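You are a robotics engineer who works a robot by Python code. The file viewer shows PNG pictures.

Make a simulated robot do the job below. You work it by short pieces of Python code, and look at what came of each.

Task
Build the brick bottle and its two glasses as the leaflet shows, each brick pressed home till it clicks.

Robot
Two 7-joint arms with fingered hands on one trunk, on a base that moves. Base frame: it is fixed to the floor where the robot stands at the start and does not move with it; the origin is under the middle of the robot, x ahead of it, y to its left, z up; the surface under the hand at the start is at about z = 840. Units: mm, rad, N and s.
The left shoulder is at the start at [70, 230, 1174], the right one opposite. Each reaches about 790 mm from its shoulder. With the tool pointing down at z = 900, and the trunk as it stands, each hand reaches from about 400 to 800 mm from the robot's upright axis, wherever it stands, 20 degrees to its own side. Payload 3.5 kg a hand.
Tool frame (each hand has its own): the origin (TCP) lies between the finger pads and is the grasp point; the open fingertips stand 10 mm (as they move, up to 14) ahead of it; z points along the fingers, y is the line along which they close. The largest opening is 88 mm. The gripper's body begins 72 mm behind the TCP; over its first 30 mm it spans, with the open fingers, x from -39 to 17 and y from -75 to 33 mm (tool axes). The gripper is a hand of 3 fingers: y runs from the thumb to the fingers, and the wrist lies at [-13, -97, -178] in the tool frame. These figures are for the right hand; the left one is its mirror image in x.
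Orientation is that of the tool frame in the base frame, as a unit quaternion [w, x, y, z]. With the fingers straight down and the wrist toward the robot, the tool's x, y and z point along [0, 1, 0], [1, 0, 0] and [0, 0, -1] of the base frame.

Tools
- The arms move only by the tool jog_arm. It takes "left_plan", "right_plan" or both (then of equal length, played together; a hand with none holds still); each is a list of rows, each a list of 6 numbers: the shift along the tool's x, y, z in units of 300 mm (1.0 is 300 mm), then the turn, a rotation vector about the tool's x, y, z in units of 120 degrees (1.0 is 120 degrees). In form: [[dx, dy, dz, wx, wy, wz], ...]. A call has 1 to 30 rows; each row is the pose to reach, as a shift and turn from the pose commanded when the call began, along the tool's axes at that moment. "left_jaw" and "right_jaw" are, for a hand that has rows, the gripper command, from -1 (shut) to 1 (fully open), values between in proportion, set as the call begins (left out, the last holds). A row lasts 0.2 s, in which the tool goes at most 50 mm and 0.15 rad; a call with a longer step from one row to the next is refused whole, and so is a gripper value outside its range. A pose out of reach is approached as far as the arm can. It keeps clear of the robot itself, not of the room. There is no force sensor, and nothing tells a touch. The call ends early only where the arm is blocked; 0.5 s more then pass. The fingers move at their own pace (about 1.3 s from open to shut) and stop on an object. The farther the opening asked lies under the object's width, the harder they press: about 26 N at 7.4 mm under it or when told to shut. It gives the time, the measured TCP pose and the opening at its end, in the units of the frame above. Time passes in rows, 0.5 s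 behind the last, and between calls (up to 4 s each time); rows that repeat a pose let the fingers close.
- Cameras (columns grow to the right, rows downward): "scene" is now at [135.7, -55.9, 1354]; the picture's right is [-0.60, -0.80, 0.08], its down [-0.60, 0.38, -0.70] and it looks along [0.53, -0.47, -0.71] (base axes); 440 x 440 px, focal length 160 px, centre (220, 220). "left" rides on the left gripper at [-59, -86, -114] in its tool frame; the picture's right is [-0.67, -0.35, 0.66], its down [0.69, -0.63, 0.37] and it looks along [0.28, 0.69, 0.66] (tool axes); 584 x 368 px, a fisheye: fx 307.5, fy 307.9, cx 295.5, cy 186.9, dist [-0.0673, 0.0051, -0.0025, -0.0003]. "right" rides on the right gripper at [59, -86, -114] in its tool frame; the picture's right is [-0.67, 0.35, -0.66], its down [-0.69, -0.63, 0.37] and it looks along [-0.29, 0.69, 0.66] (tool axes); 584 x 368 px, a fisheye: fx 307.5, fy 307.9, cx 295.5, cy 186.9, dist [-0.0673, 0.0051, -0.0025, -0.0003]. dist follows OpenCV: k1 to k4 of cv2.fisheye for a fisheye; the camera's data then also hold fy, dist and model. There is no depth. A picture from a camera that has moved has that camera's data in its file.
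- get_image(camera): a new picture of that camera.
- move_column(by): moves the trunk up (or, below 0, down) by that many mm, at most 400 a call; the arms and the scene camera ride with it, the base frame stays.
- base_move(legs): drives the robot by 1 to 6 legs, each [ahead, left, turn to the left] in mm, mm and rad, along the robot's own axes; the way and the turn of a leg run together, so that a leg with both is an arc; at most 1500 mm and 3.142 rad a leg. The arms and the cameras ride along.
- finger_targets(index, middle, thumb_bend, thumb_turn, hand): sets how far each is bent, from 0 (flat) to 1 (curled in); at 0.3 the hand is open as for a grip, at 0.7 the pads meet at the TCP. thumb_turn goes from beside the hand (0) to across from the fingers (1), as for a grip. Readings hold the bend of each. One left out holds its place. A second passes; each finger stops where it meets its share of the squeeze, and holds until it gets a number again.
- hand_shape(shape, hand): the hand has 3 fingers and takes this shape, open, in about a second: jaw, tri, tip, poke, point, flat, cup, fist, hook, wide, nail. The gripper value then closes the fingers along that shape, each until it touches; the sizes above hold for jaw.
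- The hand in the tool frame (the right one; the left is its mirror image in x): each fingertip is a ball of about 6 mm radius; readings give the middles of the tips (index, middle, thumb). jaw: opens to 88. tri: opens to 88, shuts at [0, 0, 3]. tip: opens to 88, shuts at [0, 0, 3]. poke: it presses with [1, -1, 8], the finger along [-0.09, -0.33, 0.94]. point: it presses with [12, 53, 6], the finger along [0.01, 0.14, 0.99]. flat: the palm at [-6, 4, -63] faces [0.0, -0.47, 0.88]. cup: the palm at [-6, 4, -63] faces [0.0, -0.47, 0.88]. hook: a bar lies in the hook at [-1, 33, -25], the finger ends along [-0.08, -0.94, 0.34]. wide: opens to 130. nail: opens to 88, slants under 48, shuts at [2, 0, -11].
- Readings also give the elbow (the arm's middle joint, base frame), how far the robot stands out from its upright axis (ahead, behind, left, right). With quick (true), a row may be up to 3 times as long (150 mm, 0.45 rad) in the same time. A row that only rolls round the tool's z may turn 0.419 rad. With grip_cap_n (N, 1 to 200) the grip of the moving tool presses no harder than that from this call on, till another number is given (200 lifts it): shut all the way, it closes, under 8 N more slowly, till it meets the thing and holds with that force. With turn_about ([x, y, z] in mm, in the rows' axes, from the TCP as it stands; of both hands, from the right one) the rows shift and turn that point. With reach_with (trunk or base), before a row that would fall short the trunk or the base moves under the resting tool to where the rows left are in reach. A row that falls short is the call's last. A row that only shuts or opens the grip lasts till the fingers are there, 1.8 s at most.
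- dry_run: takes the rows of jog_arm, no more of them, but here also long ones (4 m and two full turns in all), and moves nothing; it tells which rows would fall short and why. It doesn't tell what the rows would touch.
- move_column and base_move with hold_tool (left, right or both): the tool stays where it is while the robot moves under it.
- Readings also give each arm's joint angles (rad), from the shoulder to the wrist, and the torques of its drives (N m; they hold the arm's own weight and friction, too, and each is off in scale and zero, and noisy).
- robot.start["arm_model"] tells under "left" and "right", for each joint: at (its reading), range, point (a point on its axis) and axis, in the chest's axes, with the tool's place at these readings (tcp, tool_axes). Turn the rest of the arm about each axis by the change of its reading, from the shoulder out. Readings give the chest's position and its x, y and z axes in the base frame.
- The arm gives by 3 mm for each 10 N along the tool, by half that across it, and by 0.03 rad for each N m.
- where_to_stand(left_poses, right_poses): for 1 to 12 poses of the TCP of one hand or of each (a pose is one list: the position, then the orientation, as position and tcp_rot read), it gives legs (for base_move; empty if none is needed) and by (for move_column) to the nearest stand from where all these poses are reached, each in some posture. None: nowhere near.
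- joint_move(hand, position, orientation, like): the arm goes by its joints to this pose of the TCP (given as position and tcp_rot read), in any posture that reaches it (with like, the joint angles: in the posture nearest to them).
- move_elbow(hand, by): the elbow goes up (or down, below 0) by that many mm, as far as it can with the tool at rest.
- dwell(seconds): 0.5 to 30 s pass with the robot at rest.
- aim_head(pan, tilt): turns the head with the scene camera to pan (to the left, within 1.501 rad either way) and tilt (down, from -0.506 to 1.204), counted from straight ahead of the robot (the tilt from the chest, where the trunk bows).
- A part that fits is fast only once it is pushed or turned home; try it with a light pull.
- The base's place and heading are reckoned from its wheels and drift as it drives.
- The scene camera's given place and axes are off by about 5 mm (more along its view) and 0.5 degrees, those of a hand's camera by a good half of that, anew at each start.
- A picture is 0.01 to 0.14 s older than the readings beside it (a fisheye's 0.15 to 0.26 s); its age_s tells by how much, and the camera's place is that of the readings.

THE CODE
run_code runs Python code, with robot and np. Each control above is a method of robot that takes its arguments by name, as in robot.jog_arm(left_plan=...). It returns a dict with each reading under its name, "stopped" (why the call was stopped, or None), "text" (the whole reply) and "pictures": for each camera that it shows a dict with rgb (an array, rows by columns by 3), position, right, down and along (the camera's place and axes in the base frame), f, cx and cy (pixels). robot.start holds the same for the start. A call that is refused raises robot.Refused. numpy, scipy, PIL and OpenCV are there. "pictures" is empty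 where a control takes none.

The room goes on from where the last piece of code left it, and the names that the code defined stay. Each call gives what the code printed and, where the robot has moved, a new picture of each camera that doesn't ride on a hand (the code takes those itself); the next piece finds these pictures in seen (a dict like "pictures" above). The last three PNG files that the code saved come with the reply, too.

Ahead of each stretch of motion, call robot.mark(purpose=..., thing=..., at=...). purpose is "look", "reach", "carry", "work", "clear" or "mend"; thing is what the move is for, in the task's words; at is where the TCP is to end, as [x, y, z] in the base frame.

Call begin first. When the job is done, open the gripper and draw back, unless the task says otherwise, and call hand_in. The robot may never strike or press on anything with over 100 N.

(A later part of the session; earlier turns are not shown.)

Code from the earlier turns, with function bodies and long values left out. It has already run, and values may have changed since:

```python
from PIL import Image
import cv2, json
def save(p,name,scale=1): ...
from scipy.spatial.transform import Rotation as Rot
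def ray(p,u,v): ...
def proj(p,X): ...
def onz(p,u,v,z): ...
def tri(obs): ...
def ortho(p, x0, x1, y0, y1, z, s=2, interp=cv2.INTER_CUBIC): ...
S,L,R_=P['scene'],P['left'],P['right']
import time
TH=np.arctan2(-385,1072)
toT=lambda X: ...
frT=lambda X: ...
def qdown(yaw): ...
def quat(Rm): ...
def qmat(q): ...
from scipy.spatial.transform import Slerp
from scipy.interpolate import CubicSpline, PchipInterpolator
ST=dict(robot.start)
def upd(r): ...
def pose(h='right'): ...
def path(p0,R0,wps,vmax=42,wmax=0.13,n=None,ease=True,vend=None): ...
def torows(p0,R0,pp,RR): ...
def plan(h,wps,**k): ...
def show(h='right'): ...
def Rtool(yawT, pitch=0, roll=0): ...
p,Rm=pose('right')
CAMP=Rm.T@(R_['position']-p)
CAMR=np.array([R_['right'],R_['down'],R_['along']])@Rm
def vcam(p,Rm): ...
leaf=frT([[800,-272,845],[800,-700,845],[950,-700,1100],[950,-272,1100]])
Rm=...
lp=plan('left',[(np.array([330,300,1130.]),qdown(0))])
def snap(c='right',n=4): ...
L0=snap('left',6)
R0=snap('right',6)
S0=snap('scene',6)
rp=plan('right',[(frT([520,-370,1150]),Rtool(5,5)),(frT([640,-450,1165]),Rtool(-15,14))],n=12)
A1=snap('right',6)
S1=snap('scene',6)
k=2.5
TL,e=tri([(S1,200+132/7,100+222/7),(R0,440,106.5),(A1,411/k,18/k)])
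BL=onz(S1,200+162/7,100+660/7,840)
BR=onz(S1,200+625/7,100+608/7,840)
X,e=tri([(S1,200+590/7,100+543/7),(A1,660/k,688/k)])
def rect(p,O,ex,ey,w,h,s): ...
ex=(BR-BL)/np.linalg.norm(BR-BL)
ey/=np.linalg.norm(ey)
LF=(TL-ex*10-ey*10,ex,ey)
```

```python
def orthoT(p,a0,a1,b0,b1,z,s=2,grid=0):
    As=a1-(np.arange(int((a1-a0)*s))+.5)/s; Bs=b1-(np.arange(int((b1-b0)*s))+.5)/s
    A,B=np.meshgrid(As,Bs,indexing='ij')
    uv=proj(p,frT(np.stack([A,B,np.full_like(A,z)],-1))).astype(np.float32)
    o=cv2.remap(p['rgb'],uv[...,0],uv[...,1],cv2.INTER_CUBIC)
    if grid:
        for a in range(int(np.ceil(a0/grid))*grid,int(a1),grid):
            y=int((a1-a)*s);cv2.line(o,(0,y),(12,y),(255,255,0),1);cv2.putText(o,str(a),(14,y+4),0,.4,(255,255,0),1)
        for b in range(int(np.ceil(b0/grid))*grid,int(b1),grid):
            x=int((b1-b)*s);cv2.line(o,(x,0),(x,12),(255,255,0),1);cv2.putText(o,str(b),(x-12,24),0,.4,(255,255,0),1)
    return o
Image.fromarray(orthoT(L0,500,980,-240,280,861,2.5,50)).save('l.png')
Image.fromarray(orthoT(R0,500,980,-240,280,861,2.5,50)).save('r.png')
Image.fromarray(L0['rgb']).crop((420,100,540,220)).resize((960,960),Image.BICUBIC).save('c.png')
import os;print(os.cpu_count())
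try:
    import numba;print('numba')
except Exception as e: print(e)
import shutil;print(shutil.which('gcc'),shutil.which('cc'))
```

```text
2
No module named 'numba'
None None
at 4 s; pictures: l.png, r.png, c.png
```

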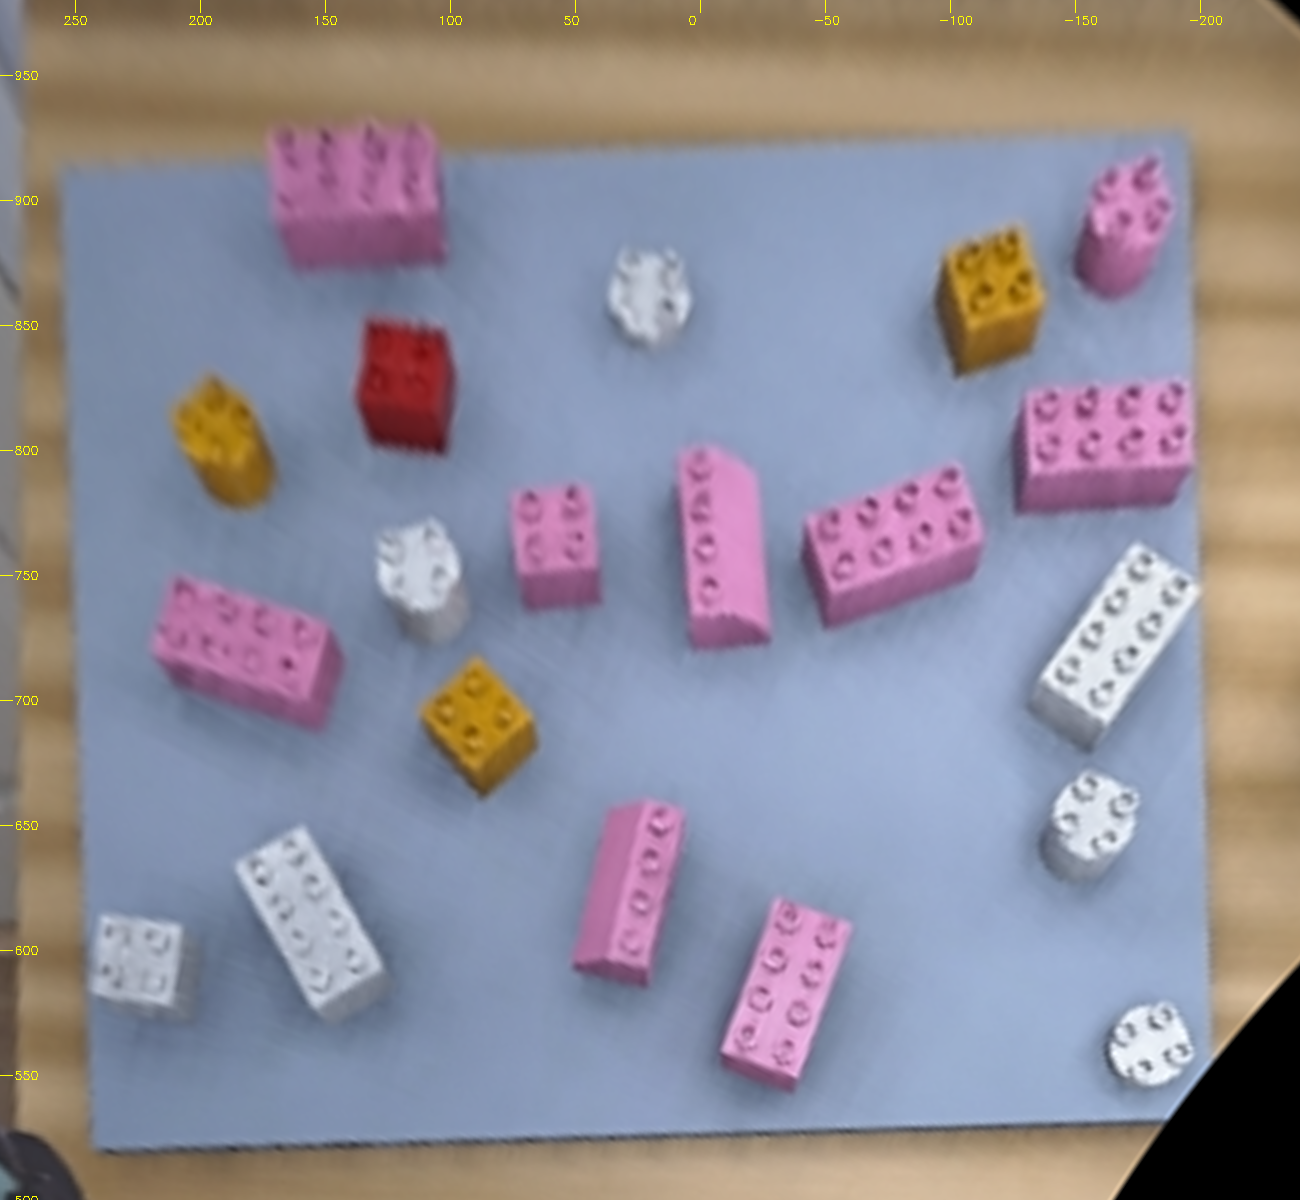

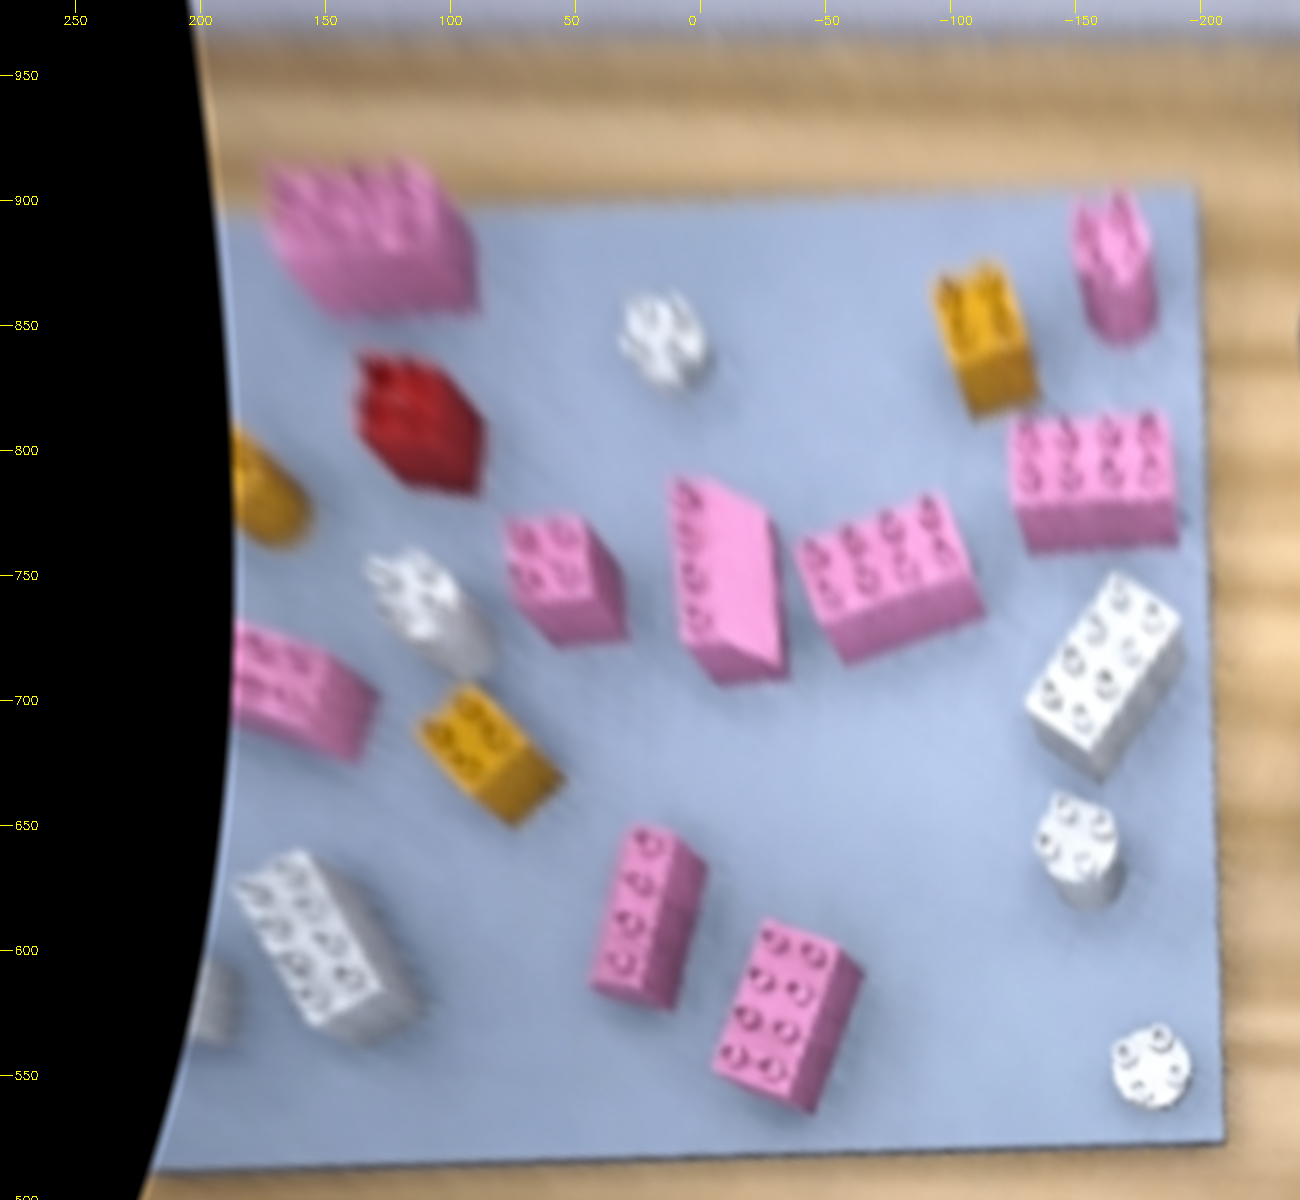

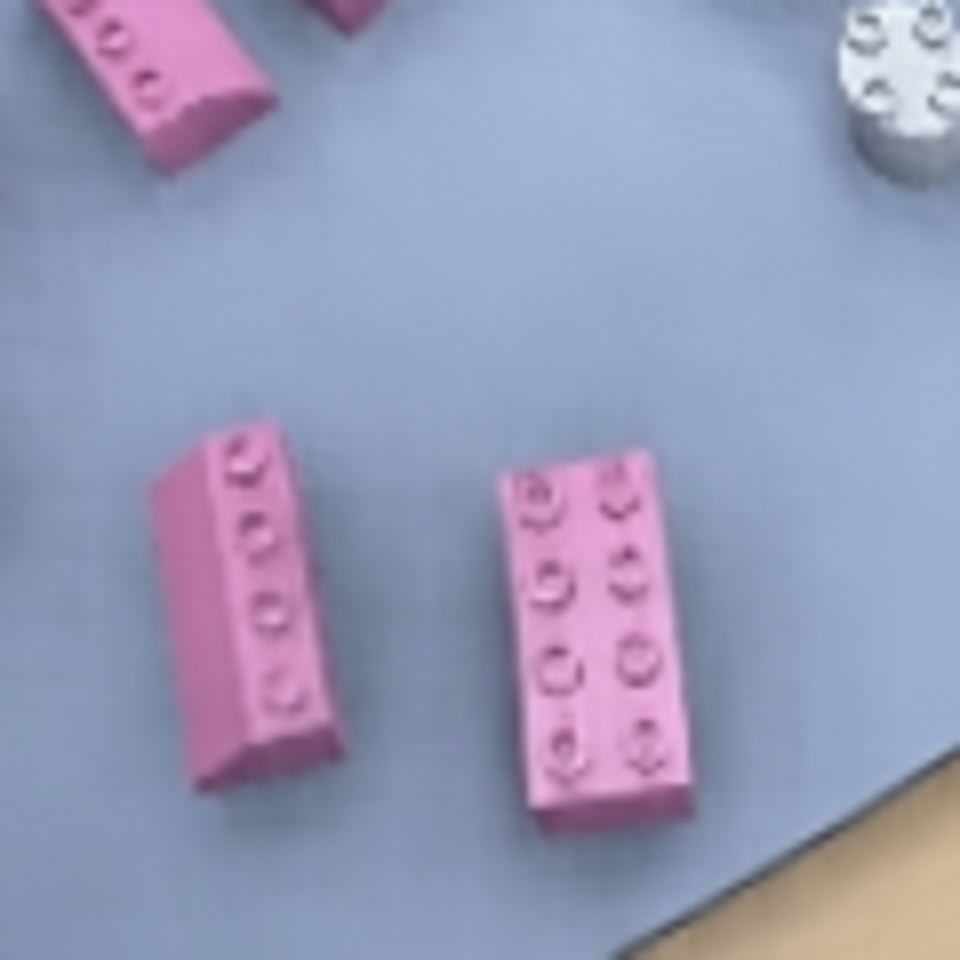

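```python
def jog(wps,h='right',jaw=None,hold=0,dry=False,cap=None,**k):
    rows=plan(h,wps,**k);rows+= [rows[-1]]*hold
    if dry: print(len(rows),robot.dry_run(**{h+'_plan':rows})['text']);return
    a={h+'_plan':rows}
    if jaw is not None:a[h+'_jaw']=jaw
    if cap is not None:a['grip_cap_n']=cap
    r=upd(robot.jog_arm(**a));return r
T=lambda a,b,z: frT([a,b,z])
wps=[(T(520,-320,1110),Rtool(-15,6)),(T(520,-150,1010),Rtool(-19)),(T(572,-38,945),Rtool(-21))]
jog(wps,dry=True)
robot.mark(purpose='reach',thing='pink 2x4 brick',at=list(T(578,-35,858)))
jog(wps);show();print(ST['right_elbow'],ST['chest position'])
B1=snap();save(B1,'r.png',2.5)
```

```text
15 every row is in reach
right fingertips at the last pose, as now bent (base frame): [[567.0, -257.0, 943.0], [559.0, -269.0, 942.0], [489.0, -197.0, 944.0]]
right t=8.6 pos [ 525.7 -229.6  945.2] T [572.4 -38.4 945.2] yawT -20.6 z-axis [    1.    -2. -1000.] open 87.8 q [1.15, 0.97, -0.897, 1.96, 1.632, -2.374, 2.602] base [1.5, 1.6, 0.0]
[302.5, -422.0, 1085.2] [15.1, 0.6, 1146.3]
at 9 s; pictures: scene, r.png
```

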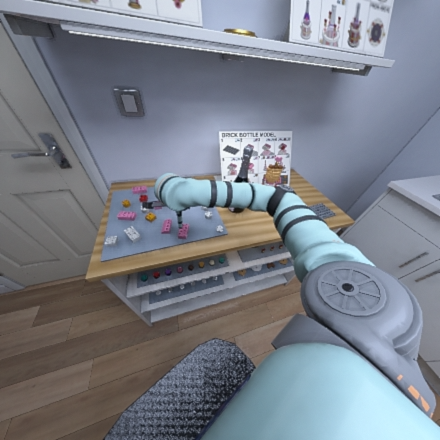

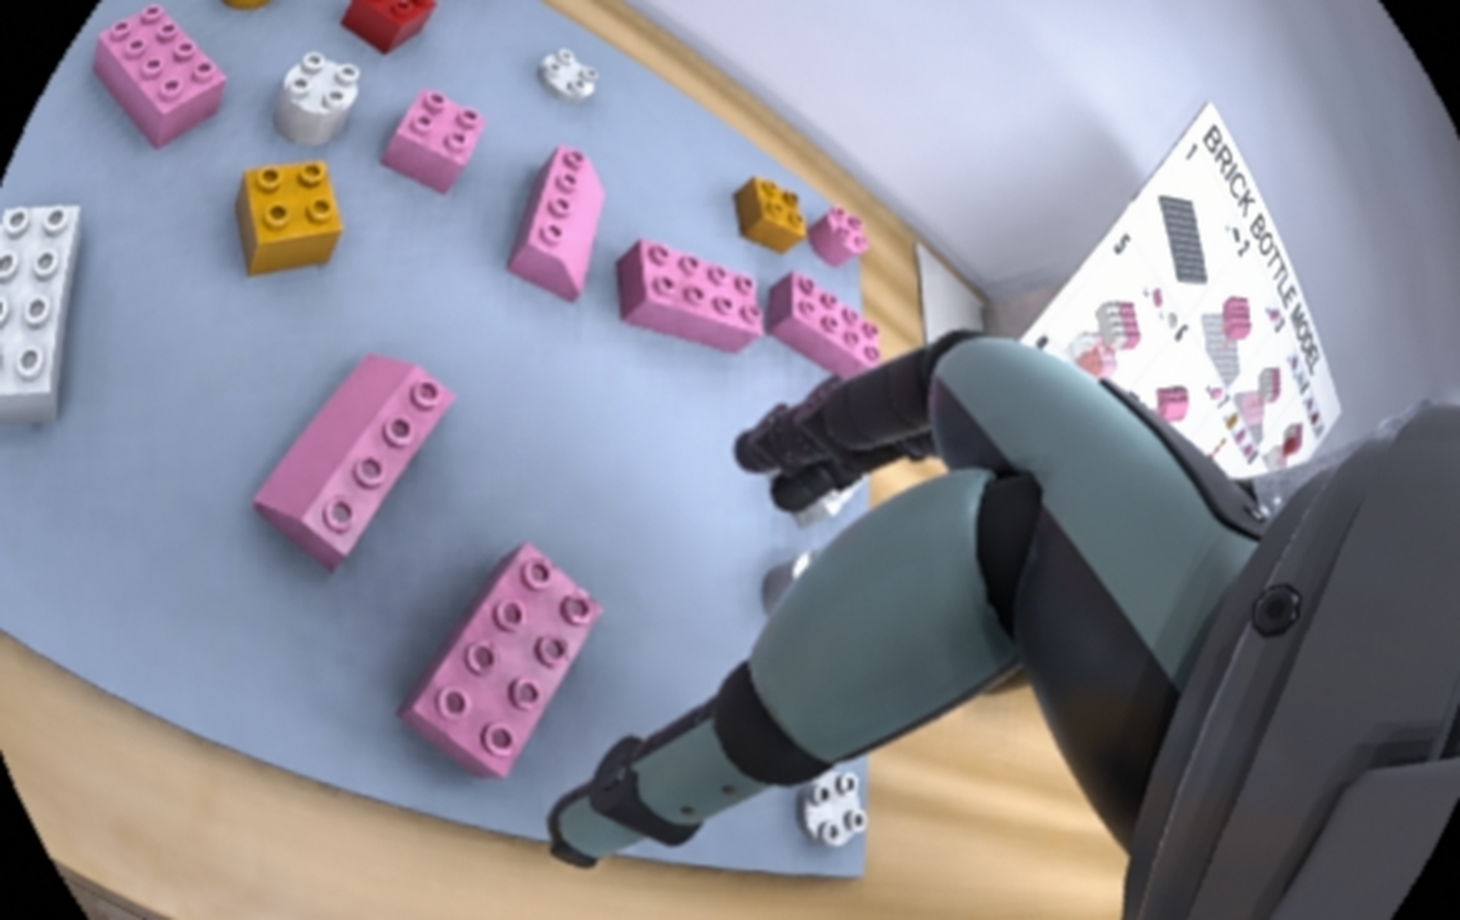

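```python
def crop(p,box,s,name,interp=Image.BICUBIC):
    im=Image.fromarray(p['rgb'] if isinstance(p,dict) else p).crop(box);im.resize((int(im.width*s),int(im.height*s)),interp).save(name)
crop(B1,(90,130,270,330),6,'c.png')
crop(B1,(30,0,260,130),6,'o.png')
```

```text
at 9 s; pictures: c.png, o.png
```

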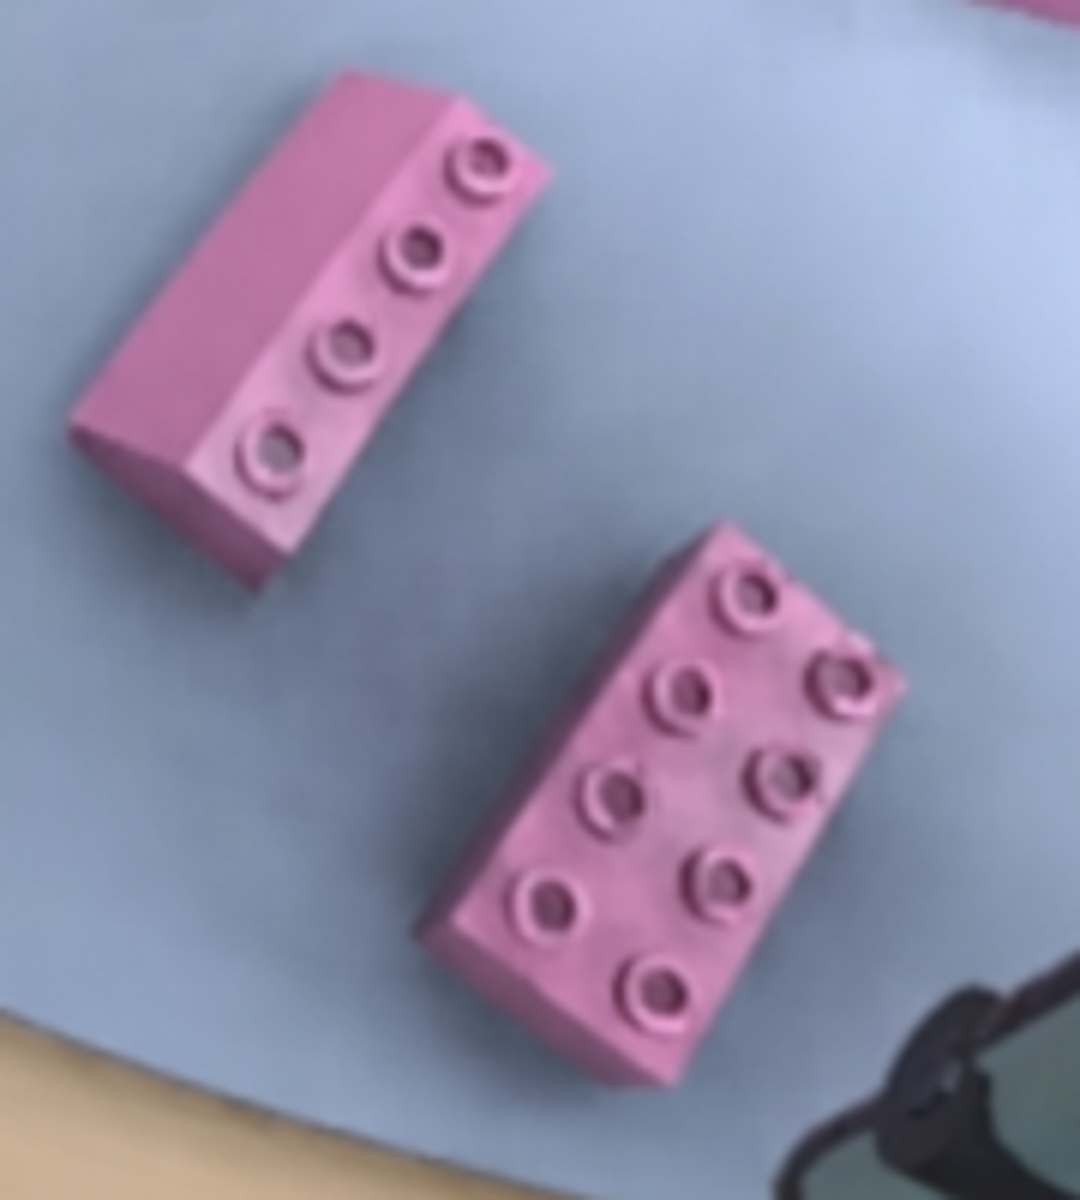

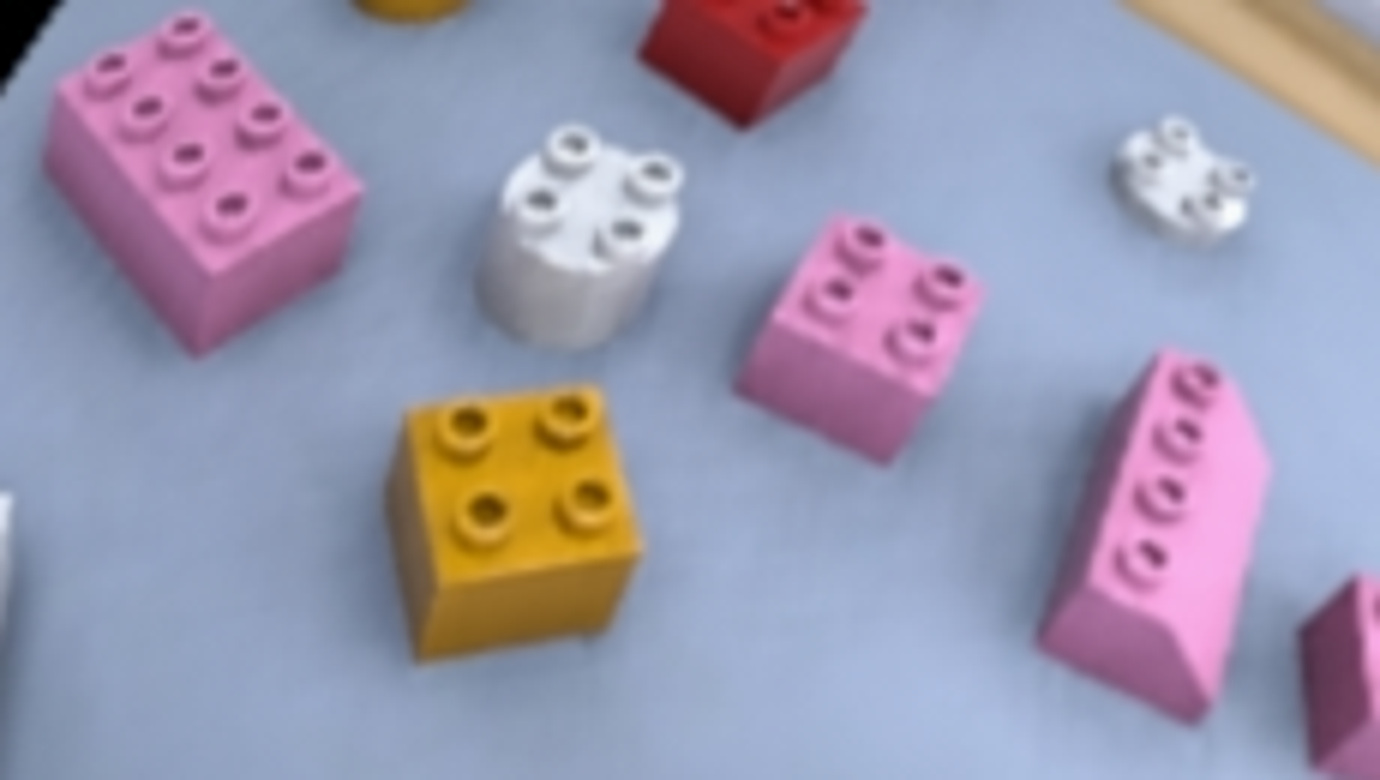

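```python
src=r'''
import numpy as np, cv2
from scipy.spatial.transform import Rotation as Rot
DIM=dict(H=19.2,ro=4.8,ri=2.8,hs=3.4,hd=3.4,gap=0.1,lip=3.4,hp=6.4,hb=6.4,sig=0.95)
def shape(kind):
    D=DIM
    nx,ny={'24':(2,4),'22':(2,2),'slope':(2,4),'round':(2,2),'rplate':(2,2),'base':(10,6)}[kind]
    H={'rplate':D['hp'],'base':D['hb']}.get(kind,D['H'])
    hx,hy=8*nx-D['gap'],8*ny-D['gap']
    pl=[((0,0,1),H),((0,0,-1),0)]
    if kind not in('round','rplate'): pl+=[((1,0,0),hx),((-1,0,0),hx),((0,1,0),hy),((0,-1,0),hy)]
    if kind=='slope':
        n=np.array([H-D['lip'],0,hx]);n/=np.linalg.norm(n);pl.append((tuple(n),n[2]*H))
    return nx,ny,H,hx,hy,pl
NF=36
def trace(kind,o,d):
    """o (3,), d (N,3) in the part's frame (origin bottom centre). -> t, cls, u, v"""
    D=DIM;nx,ny,H,hx,hy,pl=shape(kind);N=len(d)
    dx,dy,dz=d[:,0],d[:,1],d[:,2]
    t0=np.full(N,-1e9,np.float32);t1=np.full(N,1e9,np.float32);cls=np.zeros(N,np.int8)
    for k,(n,c) in enumerate(pl):
        den=dx*np.float32(n[0])+dy*np.float32(n[1])+dz*np.float32(n[2]);den=np.where(np.abs(den)<1e-7,np.float32(1e-7),den)
        t=np.float32(c-np.dot(n,o))/den
        m=(den<0)&(t>t0);t0=np.where(m,t,t0);cls[m]=k
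        t1=np.where(den>0,np.minimum(t1,t),t1)
    a=dx*dx+dy*dy+np.float32(1e-9)
    if kind in('round','rplate'):
        b=dx*np.float32(o[0])+dy*np.float32(o[1]);disc=b*b-a*np.float32(o[0]**2+o[1]**2-hx*hx)
        sq=np.sqrt(np.maximum(disc,0));ta=(-b-sq)/a;tb=(-b+sq)/a
        m=ta>t0;t0=np.where(m,ta,t0);cls[m]=7;t1=np.where(disc>0,np.minimum(t1,tb),-1e9)
    t=np.where((t0<t1)&(t0>0),t0,np.float32(np.inf)).astype(np.float32)
    tt=np.where(np.isfinite(t),t,0);x=o[0]+tt*dx;y=o[1]+tt*dy;z=o[2]+tt*dz
    u=np.where((cls==0)|(cls==4)|(cls==5),x/hx,y/hy).astype(np.float32);v=np.where(cls==0,y/hy,2*z/H-1).astype(np.float32)
    m=cls==7;u[m]=x[m]/hx;v[m]=y[m]/hy
    zz=(2*z/H-1).astype(np.float32)
    dzz=np.minimum(dz,np.float32(-1e-4));ta=np.float32(H+D['hs']-o[2])/dzz;tb=np.float32(H-o[2])/dzz
    xa=o[0]+ta*dx;ya=o[1]+ta*dy
    for tc in (tb,ta):
        ix=np.clip(np.floor((o[0]+tc*dx)/16+nx/2),0,0 if kind=='slope' else nx-1);iy=np.clip(np.floor((o[1]+tc*dy)/16+ny/2),0,ny-1)
        px=(xa-(ix-nx/2+.5)*16).astype(np.float32);py=(ya-(iy-ny/2+.5)*16).astype(np.float32);r2=px*px+py*py
        b=px*dx+py*dy;disc=b*b-a*(r2-D['ro']**2)
        I=np.nonzero((disc>0)&(ta>0))[0]
        px,py,r2,b,disc=px[I],py[I],r2[I],b[I],disc[I];aa=a[I];L=(tb-ta)[I]
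        s=(-b-np.sqrt(disc))/aa;side=(r2>D['ro']**2)&(s>0)&(s<L);top=r2<=D['ro']**2;hole=r2<D['ri']**2
        si=(-b+np.sqrt(np.maximum(b*b-aa*(r2-D['ri']**2),0)))/aa
        c=np.where(side,8,np.where(hole,np.where(si<L*D['hd']/D['hs'],10,11),9))
        s2=np.where(side,s,np.where(hole,si,0));rr=np.where(hole,D['ri'],D['ro'])
        th=ta[I]+np.where(side,s,0);ok=(side|top)&(th<t[I]);J=I[ok]
        t[J]=th[ok];cls[J]=c[ok];u[J]=((px+s2*dx[I])/rr)[ok];v[J]=((py+s2*dy[I])/rr)[ok]
    return t,cls,u,v,zz
def basis(c,u,v,z):
    one=np.ones_like(u)
    if c==7: return [one,u,v,z,u*v,u*u-v*v]
    if c==8: return [one,u,v,u*v,u*u-v*v]
    if c==11: return [one]
    return [one,u,v]
def corners(kind):
    nx,ny,H,hx,hy,pl=shape(kind)
    return np.array([[x,y,z] for x in np.linspace(-hx,hx,5) for y in np.linspace(-hy,hy,5) for z in(0,H+DIM['hs'])])
class View:
    def __init__(s,p,ray,proj,parts,mask=None,ss=3,margin=7,hp=4.0,roi=None):
        # parts: list of (kind,pos,R); the region is round the parts
        s.p=p;s.proj=proj;s.ss=ss;s.hp=hp
        M=np.zeros(p['rgb'].shape[:2],np.uint8)
        for k,pos,R in (roi or parts):
            uv=proj(p,corners(k)@R.T+pos);cv2.fillConvexPoly(M,cv2.convexHull(np.round(uv).astype(np.int32)),1)
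        M=cv2.dilate(M,cv2.getStructuringElement(cv2.MORPH_ELLIPSE,(2*margin+1,)*2))
        M[:2]=0;M[-2:]=0;M[:,:2]=0;M[:,-2:]=0
        if mask is not None: M[mask]=0
        ys,xs=np.nonzero(M);s.x0,s.x1,s.y0,s.y1=max(xs.min()-3,0),min(xs.max()+4,M.shape[1]),max(ys.min()-3,0),min(ys.max()+4,M.shape[0])
        s.M=M[s.y0:s.y1,s.x0:s.x1].astype(np.float32);s.h,s.w=s.M.shape
        s.I=p['rgb'][s.y0:s.y1,s.x0:s.x1].astype(np.float32)
        U,V=np.meshgrid(s.x0-.5+(np.arange(s.w*ss)+.5)/ss,s.y0-.5+(np.arange(s.h*ss)+.5)/ss)
        rs=np.random.RandomState(0);U=U+rs.uniform(-.5,.5,U.shape)/ss;V=V+rs.uniform(-.5,.5,U.shape)/ss
        s.d=ray(p,U,V).reshape(-1,3).astype(np.float32);s.o=np.array(p['position'],float)
        s.idx=np.arange(len(s.d)).reshape(s.h*ss,s.w*ss)
        s.Mn=cv2.GaussianBlur(s.M,(0,0),hp)+1e-6;s.m=s.M>0
    def geo(s,parts):
        N=len(s.d);T=np.full(N,np.inf,np.float32);K=np.full(N,-1,np.int16);U=np.zeros(N,np.float32);V=U.copy();Z=U.copy()
        for i,(k,pos,R) in enumerate(parts):
            uv=s.proj(s.p,corners(k)@R.T+pos);lo=((uv.min(0)-[s.x0,s.y0]-2)*s.ss).astype(int).clip(0);hi=((uv.max(0)-[s.x0,s.y0]+3)*s.ss).astype(int).clip(0)
            I=s.idx[lo[1]:hi[1],lo[0]:hi[0]].ravel()
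            if not len(I): continue
            t,c,u,v,z=trace(k,(R.T@(s.o-pos)).astype(np.float32),s.d[I]@R.astype(np.float32))
            m=t<T[I];J=I[m];T[J]=t[m];K[J]=c[m].astype(np.int16)+12*i;U[J]=u[m];V[J]=v[m];Z[J]=z[m]
        return K,U,V,Z
    def down(s,a):
        a=cv2.resize(a.reshape(s.h*s.ss,s.w*s.ss,-1),(s.w,s.h),interpolation=cv2.INTER_AREA)
        return cv2.GaussianBlur(a,(0,0),DIM['sig'])
    def HP(s,a):
        if a.ndim==2:a=a[...,None]
        lo=cv2.GaussianBlur(a*s.M[...,None],(0,0),s.hp).reshape(a.shape)/s.Mn[...,None]
        return (a-lo)[s.m]
    def feats(s,g):
        K,U,V,Z=g;F=[];keys=[]
        for k in np.unique(K):
            if k<0: continue
            m=np.nonzero(K==k)[0]
            if len(m)<4*s.ss**2: continue
            for j,b in enumerate(basis(k%12,U[m],V[m],Z[m])):
                a=np.zeros(len(K),np.float32);a[m]=b;F.append(s.down(a));keys.append((k,j))
        return np.stack(F,-1),keys
    def shade(s,g,tab):
        K,U,V,Z=g;C=tab[K+1]
        c7=(K%12==7)[:,None];U=U[:,None];V=V[:,None]
        a=C[:,0]+C[:,1]*U+C[:,2]*V+C[:,3]*np.where(c7,Z[:,None],U*V)+C[:,4]*np.where(c7,U*V,U*U-V*V)+C[:,5]*(U*U-V*V)
        return s.down(a.astype(np.float32))
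    def lin(s,parts,w=None):
        g=s.geo(parts);F,keys=s.feats(g);A=s.HP(F);y=s.HP(s.I)
        if w is None:w=np.ones(len(y),np.float32)
        for _ in range(2):
            Aw=A*w[:,None];lam=np.array([1e-3 if j==0 else 0.3 for k,j in keys])
            G=Aw.T@A+np.diag(lam);c=np.linalg.solve(G,Aw.T@y);r=y-A@c;e=np.linalg.norm(r,axis=1)
            sc=max(np.median(e)*2.5,6);w=(1/(1+(e/sc)**2)).astype(np.float32)
        tab=np.zeros((12*len(parts)+1,6,3),np.float32)
        for i in range(len(parts)):
            cc=[ci for (k,j),ci in zip(keys,c) if j==0 and k//12==i]
            if cc: tab[1+12*i:13+12*i,0]=np.median(cc,0)
        for (k,j),ci in zip(keys,c): tab[k+1,j]=ci
        s.g=g;s.pred=F@c.astype(np.float32);s.r=r;s.cost=float(np.mean(np.log(1+(e/10)**2)))
        return A,G,w,r,tab
def fit(views,f,x0,step,iters=8,prior=None,verbose=False,tol=0.04):
    """f(x)-> list (one per view) of parts. prior: (mean, sd)"""
    x=np.array(x0,float);step=np.array(step,float);n=len(x)
    for it in range(iters):
        Hs=np.zeros((n,n));gs=np.zeros(n)
        for vi,v in enumerate(views):
            A,G,w,r,tab=v.lin(f(x)[vi]);J=[]
            for i in range(n):
                dx=np.zeros(n);dx[i]=step[i]
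                J.append(v.HP(v.shade(v.geo(f(x+dx)[vi]),tab)-v.shade(v.geo(f(x-dx)[vi]),tab))/2)
            J=np.stack(J,-1);Jf=J.reshape(len(r),-1);Jf=Jf-A@np.linalg.solve(G,(A*w[:,None]).T@Jf);J=Jf.reshape(J.shape)
            s2=np.sum(w[:,None]*r*r)/(3*w.sum())*30
            Hs+=np.einsum('pci,pcj->ij',J*w[:,None,None],J)/s2;gs+=np.einsum('pci,pc->i',J*w[:,None,None],r)/s2
        if prior is not None:
            W=(step/np.array(prior[1],float))**2;Hs+=np.diag(W);gs+=W*(np.array(prior[0])-x)/step
        d=np.linalg.solve(Hs+1e-6*np.eye(n),gs)*1.25;d/=max(1,np.abs(d).max()/8);x=x+d*step
        if verbose: print(it,np.round(x,2).tolist(),[round(v.cost,3) for v in views])
        if np.abs(d).max()<tol: break
    for vi,v in enumerate(views): v.lin(f(x)[vi])
    return x,np.sqrt(np.diag(np.linalg.inv(Hs+1e-6*np.eye(n))))*step
def overlay(v,z=6):
    K=v.g[0].reshape(v.h*v.ss,v.w*v.ss).astype(np.float32);K=np.where(K%12==11,K-1,K)*(K>=0)-(K<0)
    K=cv2.medianBlur(cv2.resize(K.astype(np.float32),(v.w*z,v.h*z),interpolation=cv2.INTER_NEAREST),5)
    im=cv2.resize(v.I,(v.w*z,v.h*z),interpolation=cv2.INTER_CUBIC).clip(0,255)
    im*=0.6+0.4*cv2.resize(v.M,(v.w*z,v.h*z),interpolation=cv2.INTER_NEAREST)[...,None]
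    e=(K!=np.roll(K,1,0))|(K!=np.roll(K,1,1));im[e]=im[e]*.3+np.array([0,255,0])*.7
    return im.astype(np.uint8)
'''
open('bf.py','w').write(src)
import sys;sys.path.insert(0,'.')
import bf,importlib;importlib.reload(bf)
def RzT(deg): # part frame: local y along table yaw deg
    return Rot.from_euler('z',TH+np.radians(deg)-np.pi/2).as_matrix()
def part6(kind,x): # a,b,z,yaw,tiltx,tilty
    return (kind,frT(x[:3]),RzT(x[3])@Rot.from_euler('xy',x[4:6],degrees=True).as_matrix())
c=toT(onz(B1,90+695/6,130+795/6,862));print(c)
x0=[c[0],c[1],842,-21,0,0]
v=bf.View(B1,ray,proj,[part6('24',x0)])
t=time.time()
x,sd=bf.fit([v],lambda x:[[part6('24',x)]],x0,[.3,.3,.5,.6,1,1],verbose=True,iters=12);print(time.time()-t,np.round(sd,2).tolist())
Image.fromarray(bf.overlay(v,8)).save('c.png')
```

```text
[576.6 -31.  862. ]
0 [576.85, -30.6, 843.19, -20.12, 0.48, -0.3] [0.884]
1 [576.99, -30.29, 843.97, -19.76, 1.01, -0.14] [0.743]
2 [576.91, -30.01, 844.52, -19.67, 1.06, 0.06] [0.701]
3 [576.78, -29.85, 844.89, -19.69, 0.99, 0.07] [0.695]
4 [576.73, -29.82, 845.04, -19.69, 0.96, -0.01] [0.694]
5 [576.7, -29.79, 845.11, -19.7, 0.94, -0.0] [0.695]
6 [576.69, -29.76, 845.17, -19.7, 0.93, 0.02] [0.695]
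7 [576.66, -29.74, 845.22, -19.72, 0.88, 0.01] [0.694]
8 [576.6, -29.72, 845.31, -19.74, 0.81, -0.05] [0.694]
9 [576.59, -29.7, 845.32, -19.75, 0.78, -0.04] [0.694]
10 [576.57, -29.69, 845.36, -19.75, 0.76, -0.04] [0.694]
11 [576.52, -29.65, 845.45, -19.77, 0.7, -0.05] [0.694]
12.481550455093384 [0.1, 0.12, 0.18, 0.09, 0.2, 0.23]
at 9 s; pictures: c.png
```

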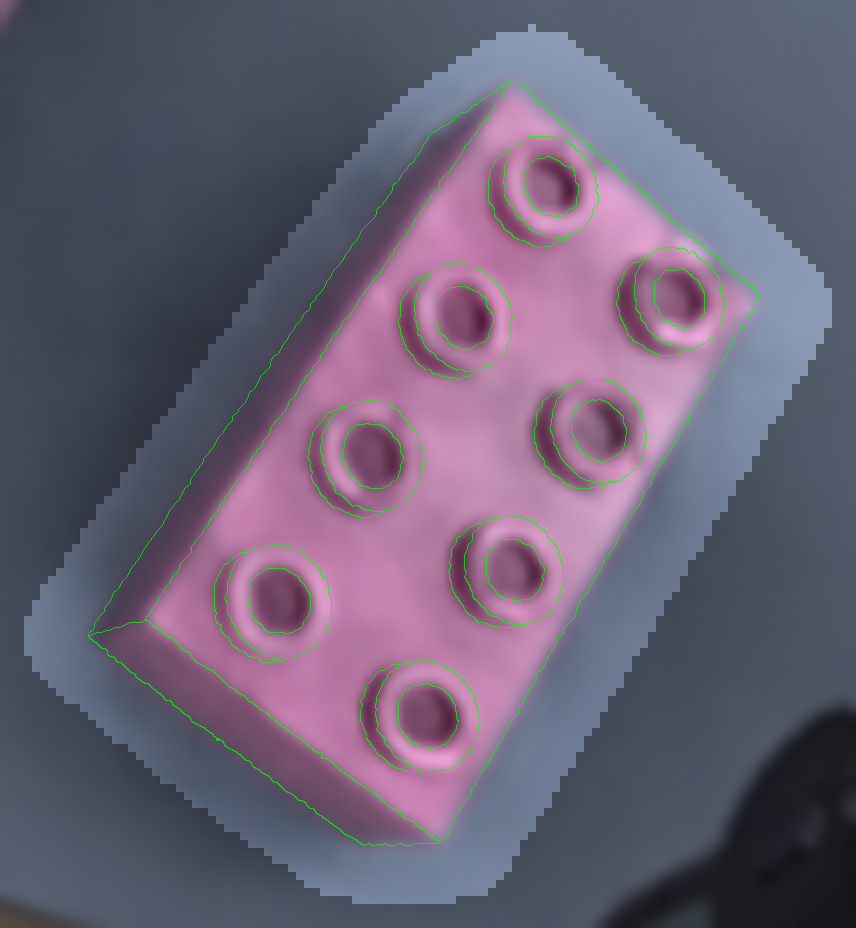

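```python
src=src.replace(src[src.index('def fit('):src.index('def overlay(')],r'''
def fit(views,f,x0,step,iters=8,prior=None,verbose=False,tol=0.05):
    """f(x)-> list (one per view) of parts. prior: (mean, sd)"""
    x=np.array(x0,float);B=np.diag(np.array(step,float));n=len(x);ref=None
    for it in range(iters):
        Hs=np.zeros((n,n));gs=np.zeros(n)
        for vi,v in enumerate(views):
            A,G,w,r,tab=v.lin(f(x)[vi]);J=[]
            for i in range(n):
                dx=B[:,i]
                J.append(v.HP(v.shade(v.geo(f(x+dx)[vi]),tab)-v.shade(v.geo(f(x-dx)[vi]),tab))/2)
            J=np.stack(J,-1);Jf=J.reshape(len(r),-1);Jf=Jf-A@np.linalg.solve(G,(A*w[:,None]).T@Jf);J=Jf.reshape(J.shape)
            s2=np.sum(w[:,None]*r*r)/(3*w.sum())*30
            Hs+=np.einsum('pci,pcj->ij',J*w[:,None,None],J)/s2;gs+=np.einsum('pci,pc->i',J*w[:,None,None],r)/s2
        if prior is not None:
            W=np.diag(1/np.array(prior[1],float)**2);Hs+=B.T@W@B;gs+=B.T@W@(np.array(prior[0])-x)
        Hi=np.linalg.inv(Hs+1e-6*np.eye(n))
        d=Hi@gs*1.3;d/=max(1,np.abs(d).max()/8);x=x+B@d;cov=B@Hi@B.T
        if verbose: print(it,np.round(x,2).tolist(),[round(v.cost,3) for v in views])
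        if np.abs(d).max()<tol and it>0: break
        lam,V=np.linalg.eigh(Hs)
        if ref is None: ref=np.median(np.diag(Hs)[:3])
        if it<3: B=B@V@np.diag(np.clip(np.sqrt(ref/np.maximum(lam,1e-9)),0.3,2.5))
    for vi,v in enumerate(views): v.lin(f(x)[vi])
    return x,np.sqrt(np.diag(cov))
''')
open('bf.py','w').write(src);importlib.reload(bf)
BR={ # kind,a,b,yaw
'P1':['24',577,-30,-20],'P2':['24',760,-77,-70],'P3':['24',803,-160,-87],'P4':['24',720,185,73],'P5':['24',905,140,-88],
'W1':['24',722,-165,-38],'W2':['24',607,160,30],'Ws':['22',592,225,-7],'Rd':['22',828,120,-8],'Pk':['22',765,60,3],
'Pr':['round',895,-170,20],'Or':['round',808,195,30],'S1':['slope',620,22,166],'S2':['slope',760,-8,3],
'Wp1':['rplate',555,-180,25],'Wp2':['rplate',850,18,0],'Wr1':['round',648,-155,-25],'Wr2':['round',748,115,5],'O1':['22',690,90,45],'O2':['22',865,-115,17]}
def wire(p,parts,z=2.5,im=None):
    if im is None: im=cv2.resize(p['rgb'],None,fx=z,fy=z,interpolation=cv2.INTER_CUBIC)
    def ln(P,col):
        uv=(proj(p,P)+.5)*z-.5;cv2.polylines(im,[np.round(uv*16).astype(np.int32)],False,col,1,cv2.LINE_AA,4)
    an=np.linspace(0,2*np.pi,25)
    for k,pos,Rm in parts:
        nx,ny,H,hx,hy,_=bf.shape(k)
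        if k in('round','rplate'): o=np.c_[hx*np.cos(an),hx*np.sin(an)]
        else:
            c=np.array([[-hx,-hy],[hx,-hy],[hx,hy],[-hx,hy],[-hx,-hy]]);o=np.concatenate([np.linspace(c[i],c[i+1],6) for i in range(4)])
        ln(np.c_[o,np.zeros(len(o))]@Rm.T+pos,(0,160,255))
        if k=='slope': o=o.copy();o[:,0]=np.minimum(o[:,0],0)
        ln(np.c_[o,np.full(len(o),H)]@Rm.T+pos,(0,255,0))
        for i in range(1 if k=='slope' else nx):
            for j in range(ny):
                ln(np.c_[(i-nx/2+.5)*16+4.8*np.cos(an),(j-ny/2+.5)*16+4.8*np.sin(an),np.full(25,H+bf.DIM['hs'])]@Rm.T+pos,(255,255,0))
    return im
bp=lambda n,z=845:part6(BR[n][0],[BR[n][1],BR[n][2],z,BR[n][3],0,0])
Image.fromarray(wire(B1,[bp(n) for n in BR])).save('r.png')
```

```text
Traceback (most recent call last):
  File "code11", line 28, in <module>
    open('bf.py','w').write(src);importlib.reload(bf)
                                 ~~~~~~~~~~~~~~~~^^^^
ImportError: module bf not in sys.modules
at 9 s; pictures: none, as the robot has not moved
```

```python
import types
def loadbf():
    global bf
    old=dict(bf.DIM);bf=types.ModuleType('bf');exec(src,bf.__dict__);bf.DIM.update(old)
loadbf()
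BR={ # kind,a,b,yaw
'P1':['24',577,-30,-20],'P2':['24',760,-77,-70],'P3':['24',803,-160,-87],'P4':['24',720,185,73],'P5':['24',905,140,-88],
'W1':['24',722,-165,-38],'W2':['24',607,160,30],'Ws':['22',592,225,-7],'Rd':['22',828,120,-8],'Pk':['22',765,60,3],
'Pr':['round',895,-170,20],'Or':['round',808,195,30],'S1':['slope',620,22,166],'S2':['slope',760,-8,3],
'Wp1':['rplate',555,-180,25],'Wp2':['rplate',850,18,0],'Wr1':['round',648,-155,-25],'Wr2':['round',748,115,5],'O1':['22',690,90,45],'O2':['22',865,-115,17]}
def wire(p,parts,z=2.5,im=None):
    if im is None: im=cv2.resize(p['rgb'],None,fx=z,fy=z,interpolation=cv2.INTER_CUBIC)
    def ln(P,col):
        uv=(proj(p,P)+.5)*z-.5;cv2.polylines(im,[np.round(uv*16).astype(np.int32)],False,col,1,cv2.LINE_AA,4)
    an=np.linspace(0,2*np.pi,25)
    for k,pos,Rm in parts:
        nx,ny,H,hx,hy,_=bf.shape(k)
        if k in('round','rplate'): o=np.c_[hx*np.cos(an),hx*np.sin(an)]
        else:
            c=np.array([[-hx,-hy],[hx,-hy],[hx,hy],[-hx,hy],[-hx,-hy]]);o=np.concatenate([np.linspace(c[i],c[i+1],6) for i in range(4)])
        ln(np.c_[o,np.zeros(len(o))]@Rm.T+pos,(0,160,255))
        if k=='slope': o=o.copy();o[:,0]=np.minimum(o[:,0],0)
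        ln(np.c_[o,np.full(len(o),H)]@Rm.T+pos,(0,255,0))
        for i in range(1 if k=='slope' else nx):
            for j in range(ny):
                ln(np.c_[(i-nx/2+.5)*16+4.8*np.cos(an),(j-ny/2+.5)*16+4.8*np.sin(an),np.full(25,H+bf.DIM['hs'])]@Rm.T+pos,(255,255,0))
    return im
bp=lambda n,z=845:part6(BR[n][0],[BR[n][1],BR[n][2],z,BR[n][3],0,0])
Image.fromarray(wire(B1,[bp(n) for n in BR])).save('r.png')
```

```text
at 9 s; pictures: r.png
```

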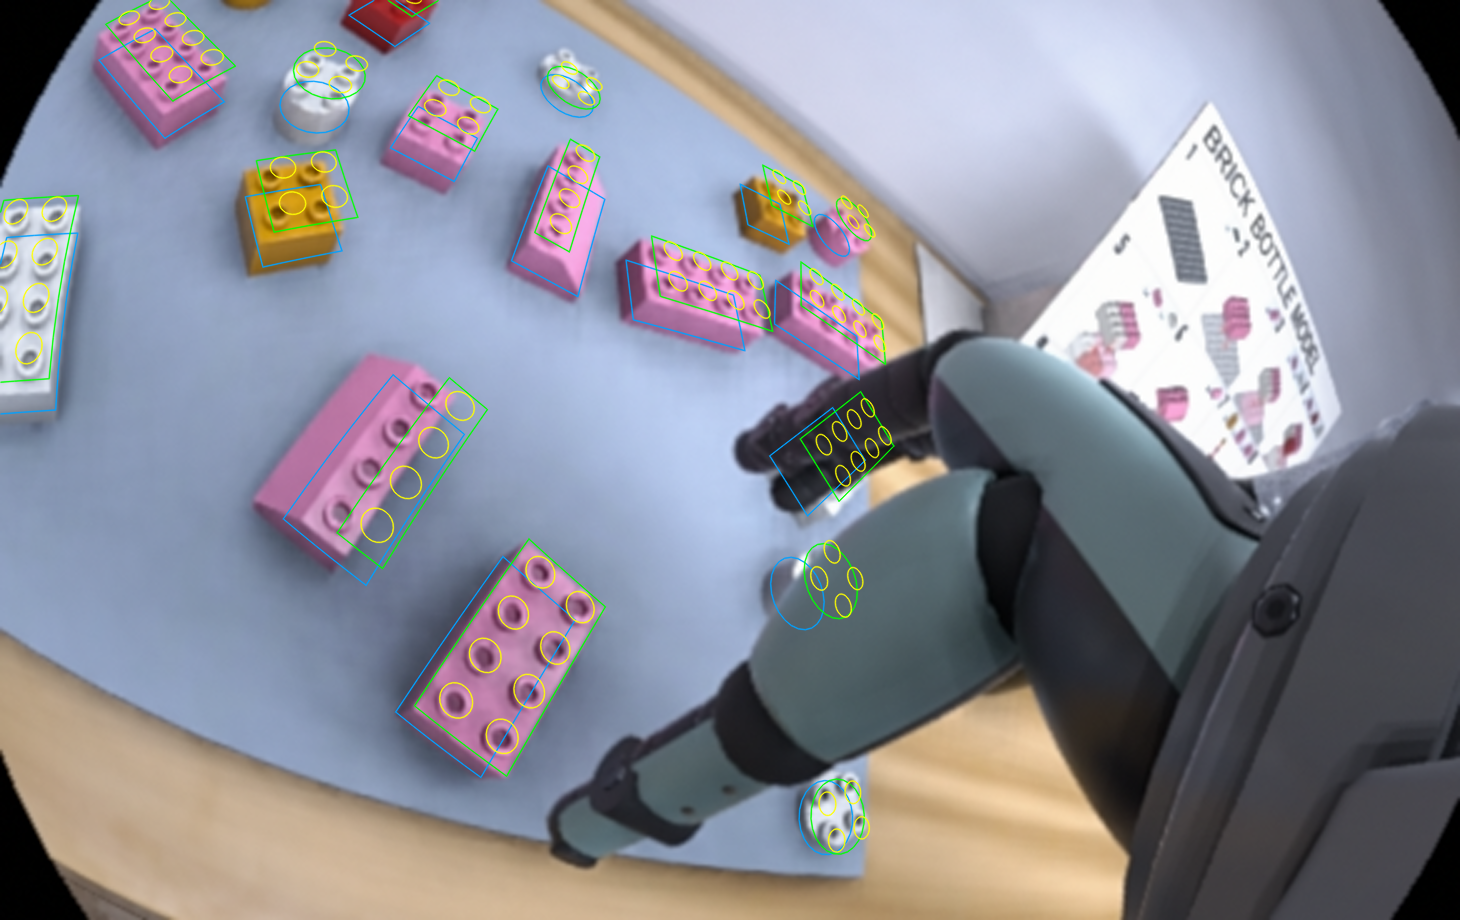

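```python
def handmask(p,dil=3):
    im=cv2.GaussianBlur(p['rgb'].astype(np.float32),(0,0),1);r,g,b=im[...,0],im[...,1],im[...,2]
    m=((im.max(-1)<75)&(r<g+22))|((g>r+10)&(b<g+12))
    m=cv2.morphologyEx(m.astype(np.uint8),cv2.MORPH_CLOSE,np.ones((5,5),np.uint8))
    m[:, 400:]=1
    n,lab=cv2.connectedComponents(m);m=(lab==lab[250,450]).astype(np.uint8)
    cs,_=cv2.findContours(m,cv2.RETR_EXTERNAL,cv2.CHAIN_APPROX_NONE);cv2.drawContours(m,cs,-1,1,-1)
    return cv2.dilate(m,cv2.getStructuringElement(cv2.MORPH_ELLIPSE,(2*dil+1,)*2))>0
def coarse(p,kind,x,mask,rng=9,st=3,others=[],yaws=(0,)):
    x=np.array(x,float)
    pm=np.linalg.norm(proj(p,frT(x[:3]+[0,rng,0]))-proj(p,frT(x[:3])))
    v=bf.View(p,ray,proj,[part6(kind,x)],mask=mask,ss=1,margin=int(pm)+6,hp=10)
    best=(1e9,x)
    for rr,ss_,ys in((rng,st,(0,)),(st/2,st/2,yaws)):
        c=best[1]
        for dyaw in ys:
          for da in np.arange(-rr,rr+.1,ss_):
            for db in np.arange(-rr,rr+.1,ss_):
                y=c+[da,db,0,dyaw,0,0];v.lin([part6(kind,y)]+others);cost=np.mean(np.linalg.norm(v.r,axis=1)**1.5)
                if cost<best[0]:best=(cost,y)
    return best[1]
HM=handmask(B1)
BR['S1'][2]=30;FX={};VV={}
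t=time.time()
for n in ['P1','S1','O1','Pk','S2','P2','P4','Wr2','Wp1','W2']:
    k=BR[n][0];x=[BR[n][1],BR[n][2],845,BR[n][3],0,0]
    x=coarse(B1,k,x,HM,yaws=(-10,-5,0,5,10) if k in('round','rplate','22') else (0,))
    v=bf.View(B1,ray,proj,[part6(k,x)],mask=HM)
    x,sd=bf.fit([v],lambda x:[[part6(k,list(x)+[0,0])]],x[:4],[.3,.3,.5,.6],iters=7)
    FX[n]=x;VV[n]=v;print(n,np.round(x,2).tolist(),np.round(sd,2).tolist(),round(v.cost,2))
print(time.time()-t)
def montage(ims,W=1500):
    rows=[];cur=[];w=0
    for i in ims:
        if w+i.shape[1]>W and cur: rows.append(cur);cur=[];w=0
        cur.append(i);w+=i.shape[1]
    rows.append(cur);W=max(sum(i.shape[1] for i in r) for r in rows);out=[]
    for r in rows:
        h=max(i.shape[0] for i in r);a=np.zeros((h,W,3),np.uint8);x=0
        for i in r: a[:i.shape[0],x:x+i.shape[1]]=i;x+=i.shape[1]
        out.append(a)
    return np.concatenate(out)
Image.fromarray(montage([bf.overlay(v,5) for v in VV.values()])).save('c.png')
```

```text
P1 [576.08, -29.26, 846.15, -19.93] [0.08, 0.09, 0.23, 0.07] 0.68
S1 [618.56, 33.18, 845.7, 166.39] [0.1, 0.03, 0.21, 0.08] 0.43
O1 [684.88, 92.23, 842.85, 42.6] [0.35, 0.09, 0.42, 0.21] 0.58
Pk [754.48, 60.55, 844.84, 5.41] [0.75, 0.07, 0.62, 0.28] 0.48
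S2 [751.43, -5.32, 847.44, 5.08] [0.46, 0.11, 0.39, 0.11] 0.51
P2 [753.39, -71.63, 845.88, -70.62] [0.43, 0.21, 0.37, 0.15] 0.67
P4 [712.15, 182.74, 845.8, 72.02] [0.4, 0.27, 0.4, 0.12] 0.57
Wr2 [738.38, 113.26, 845.91, 12.58] [1.01, 0.3, 0.87, 0.32] 0.64
Wp1 [558.11, -176.82, 845.49, 23.82] [0.24, 1.23, 1.13, 0.33] 0.95
W2 [604.27, 157.03, 845.29, 29.15] [0.14, 0.16, 0.28, 0.12] 0.77
38.759028673172
at 9 s; pictures: c.png
```

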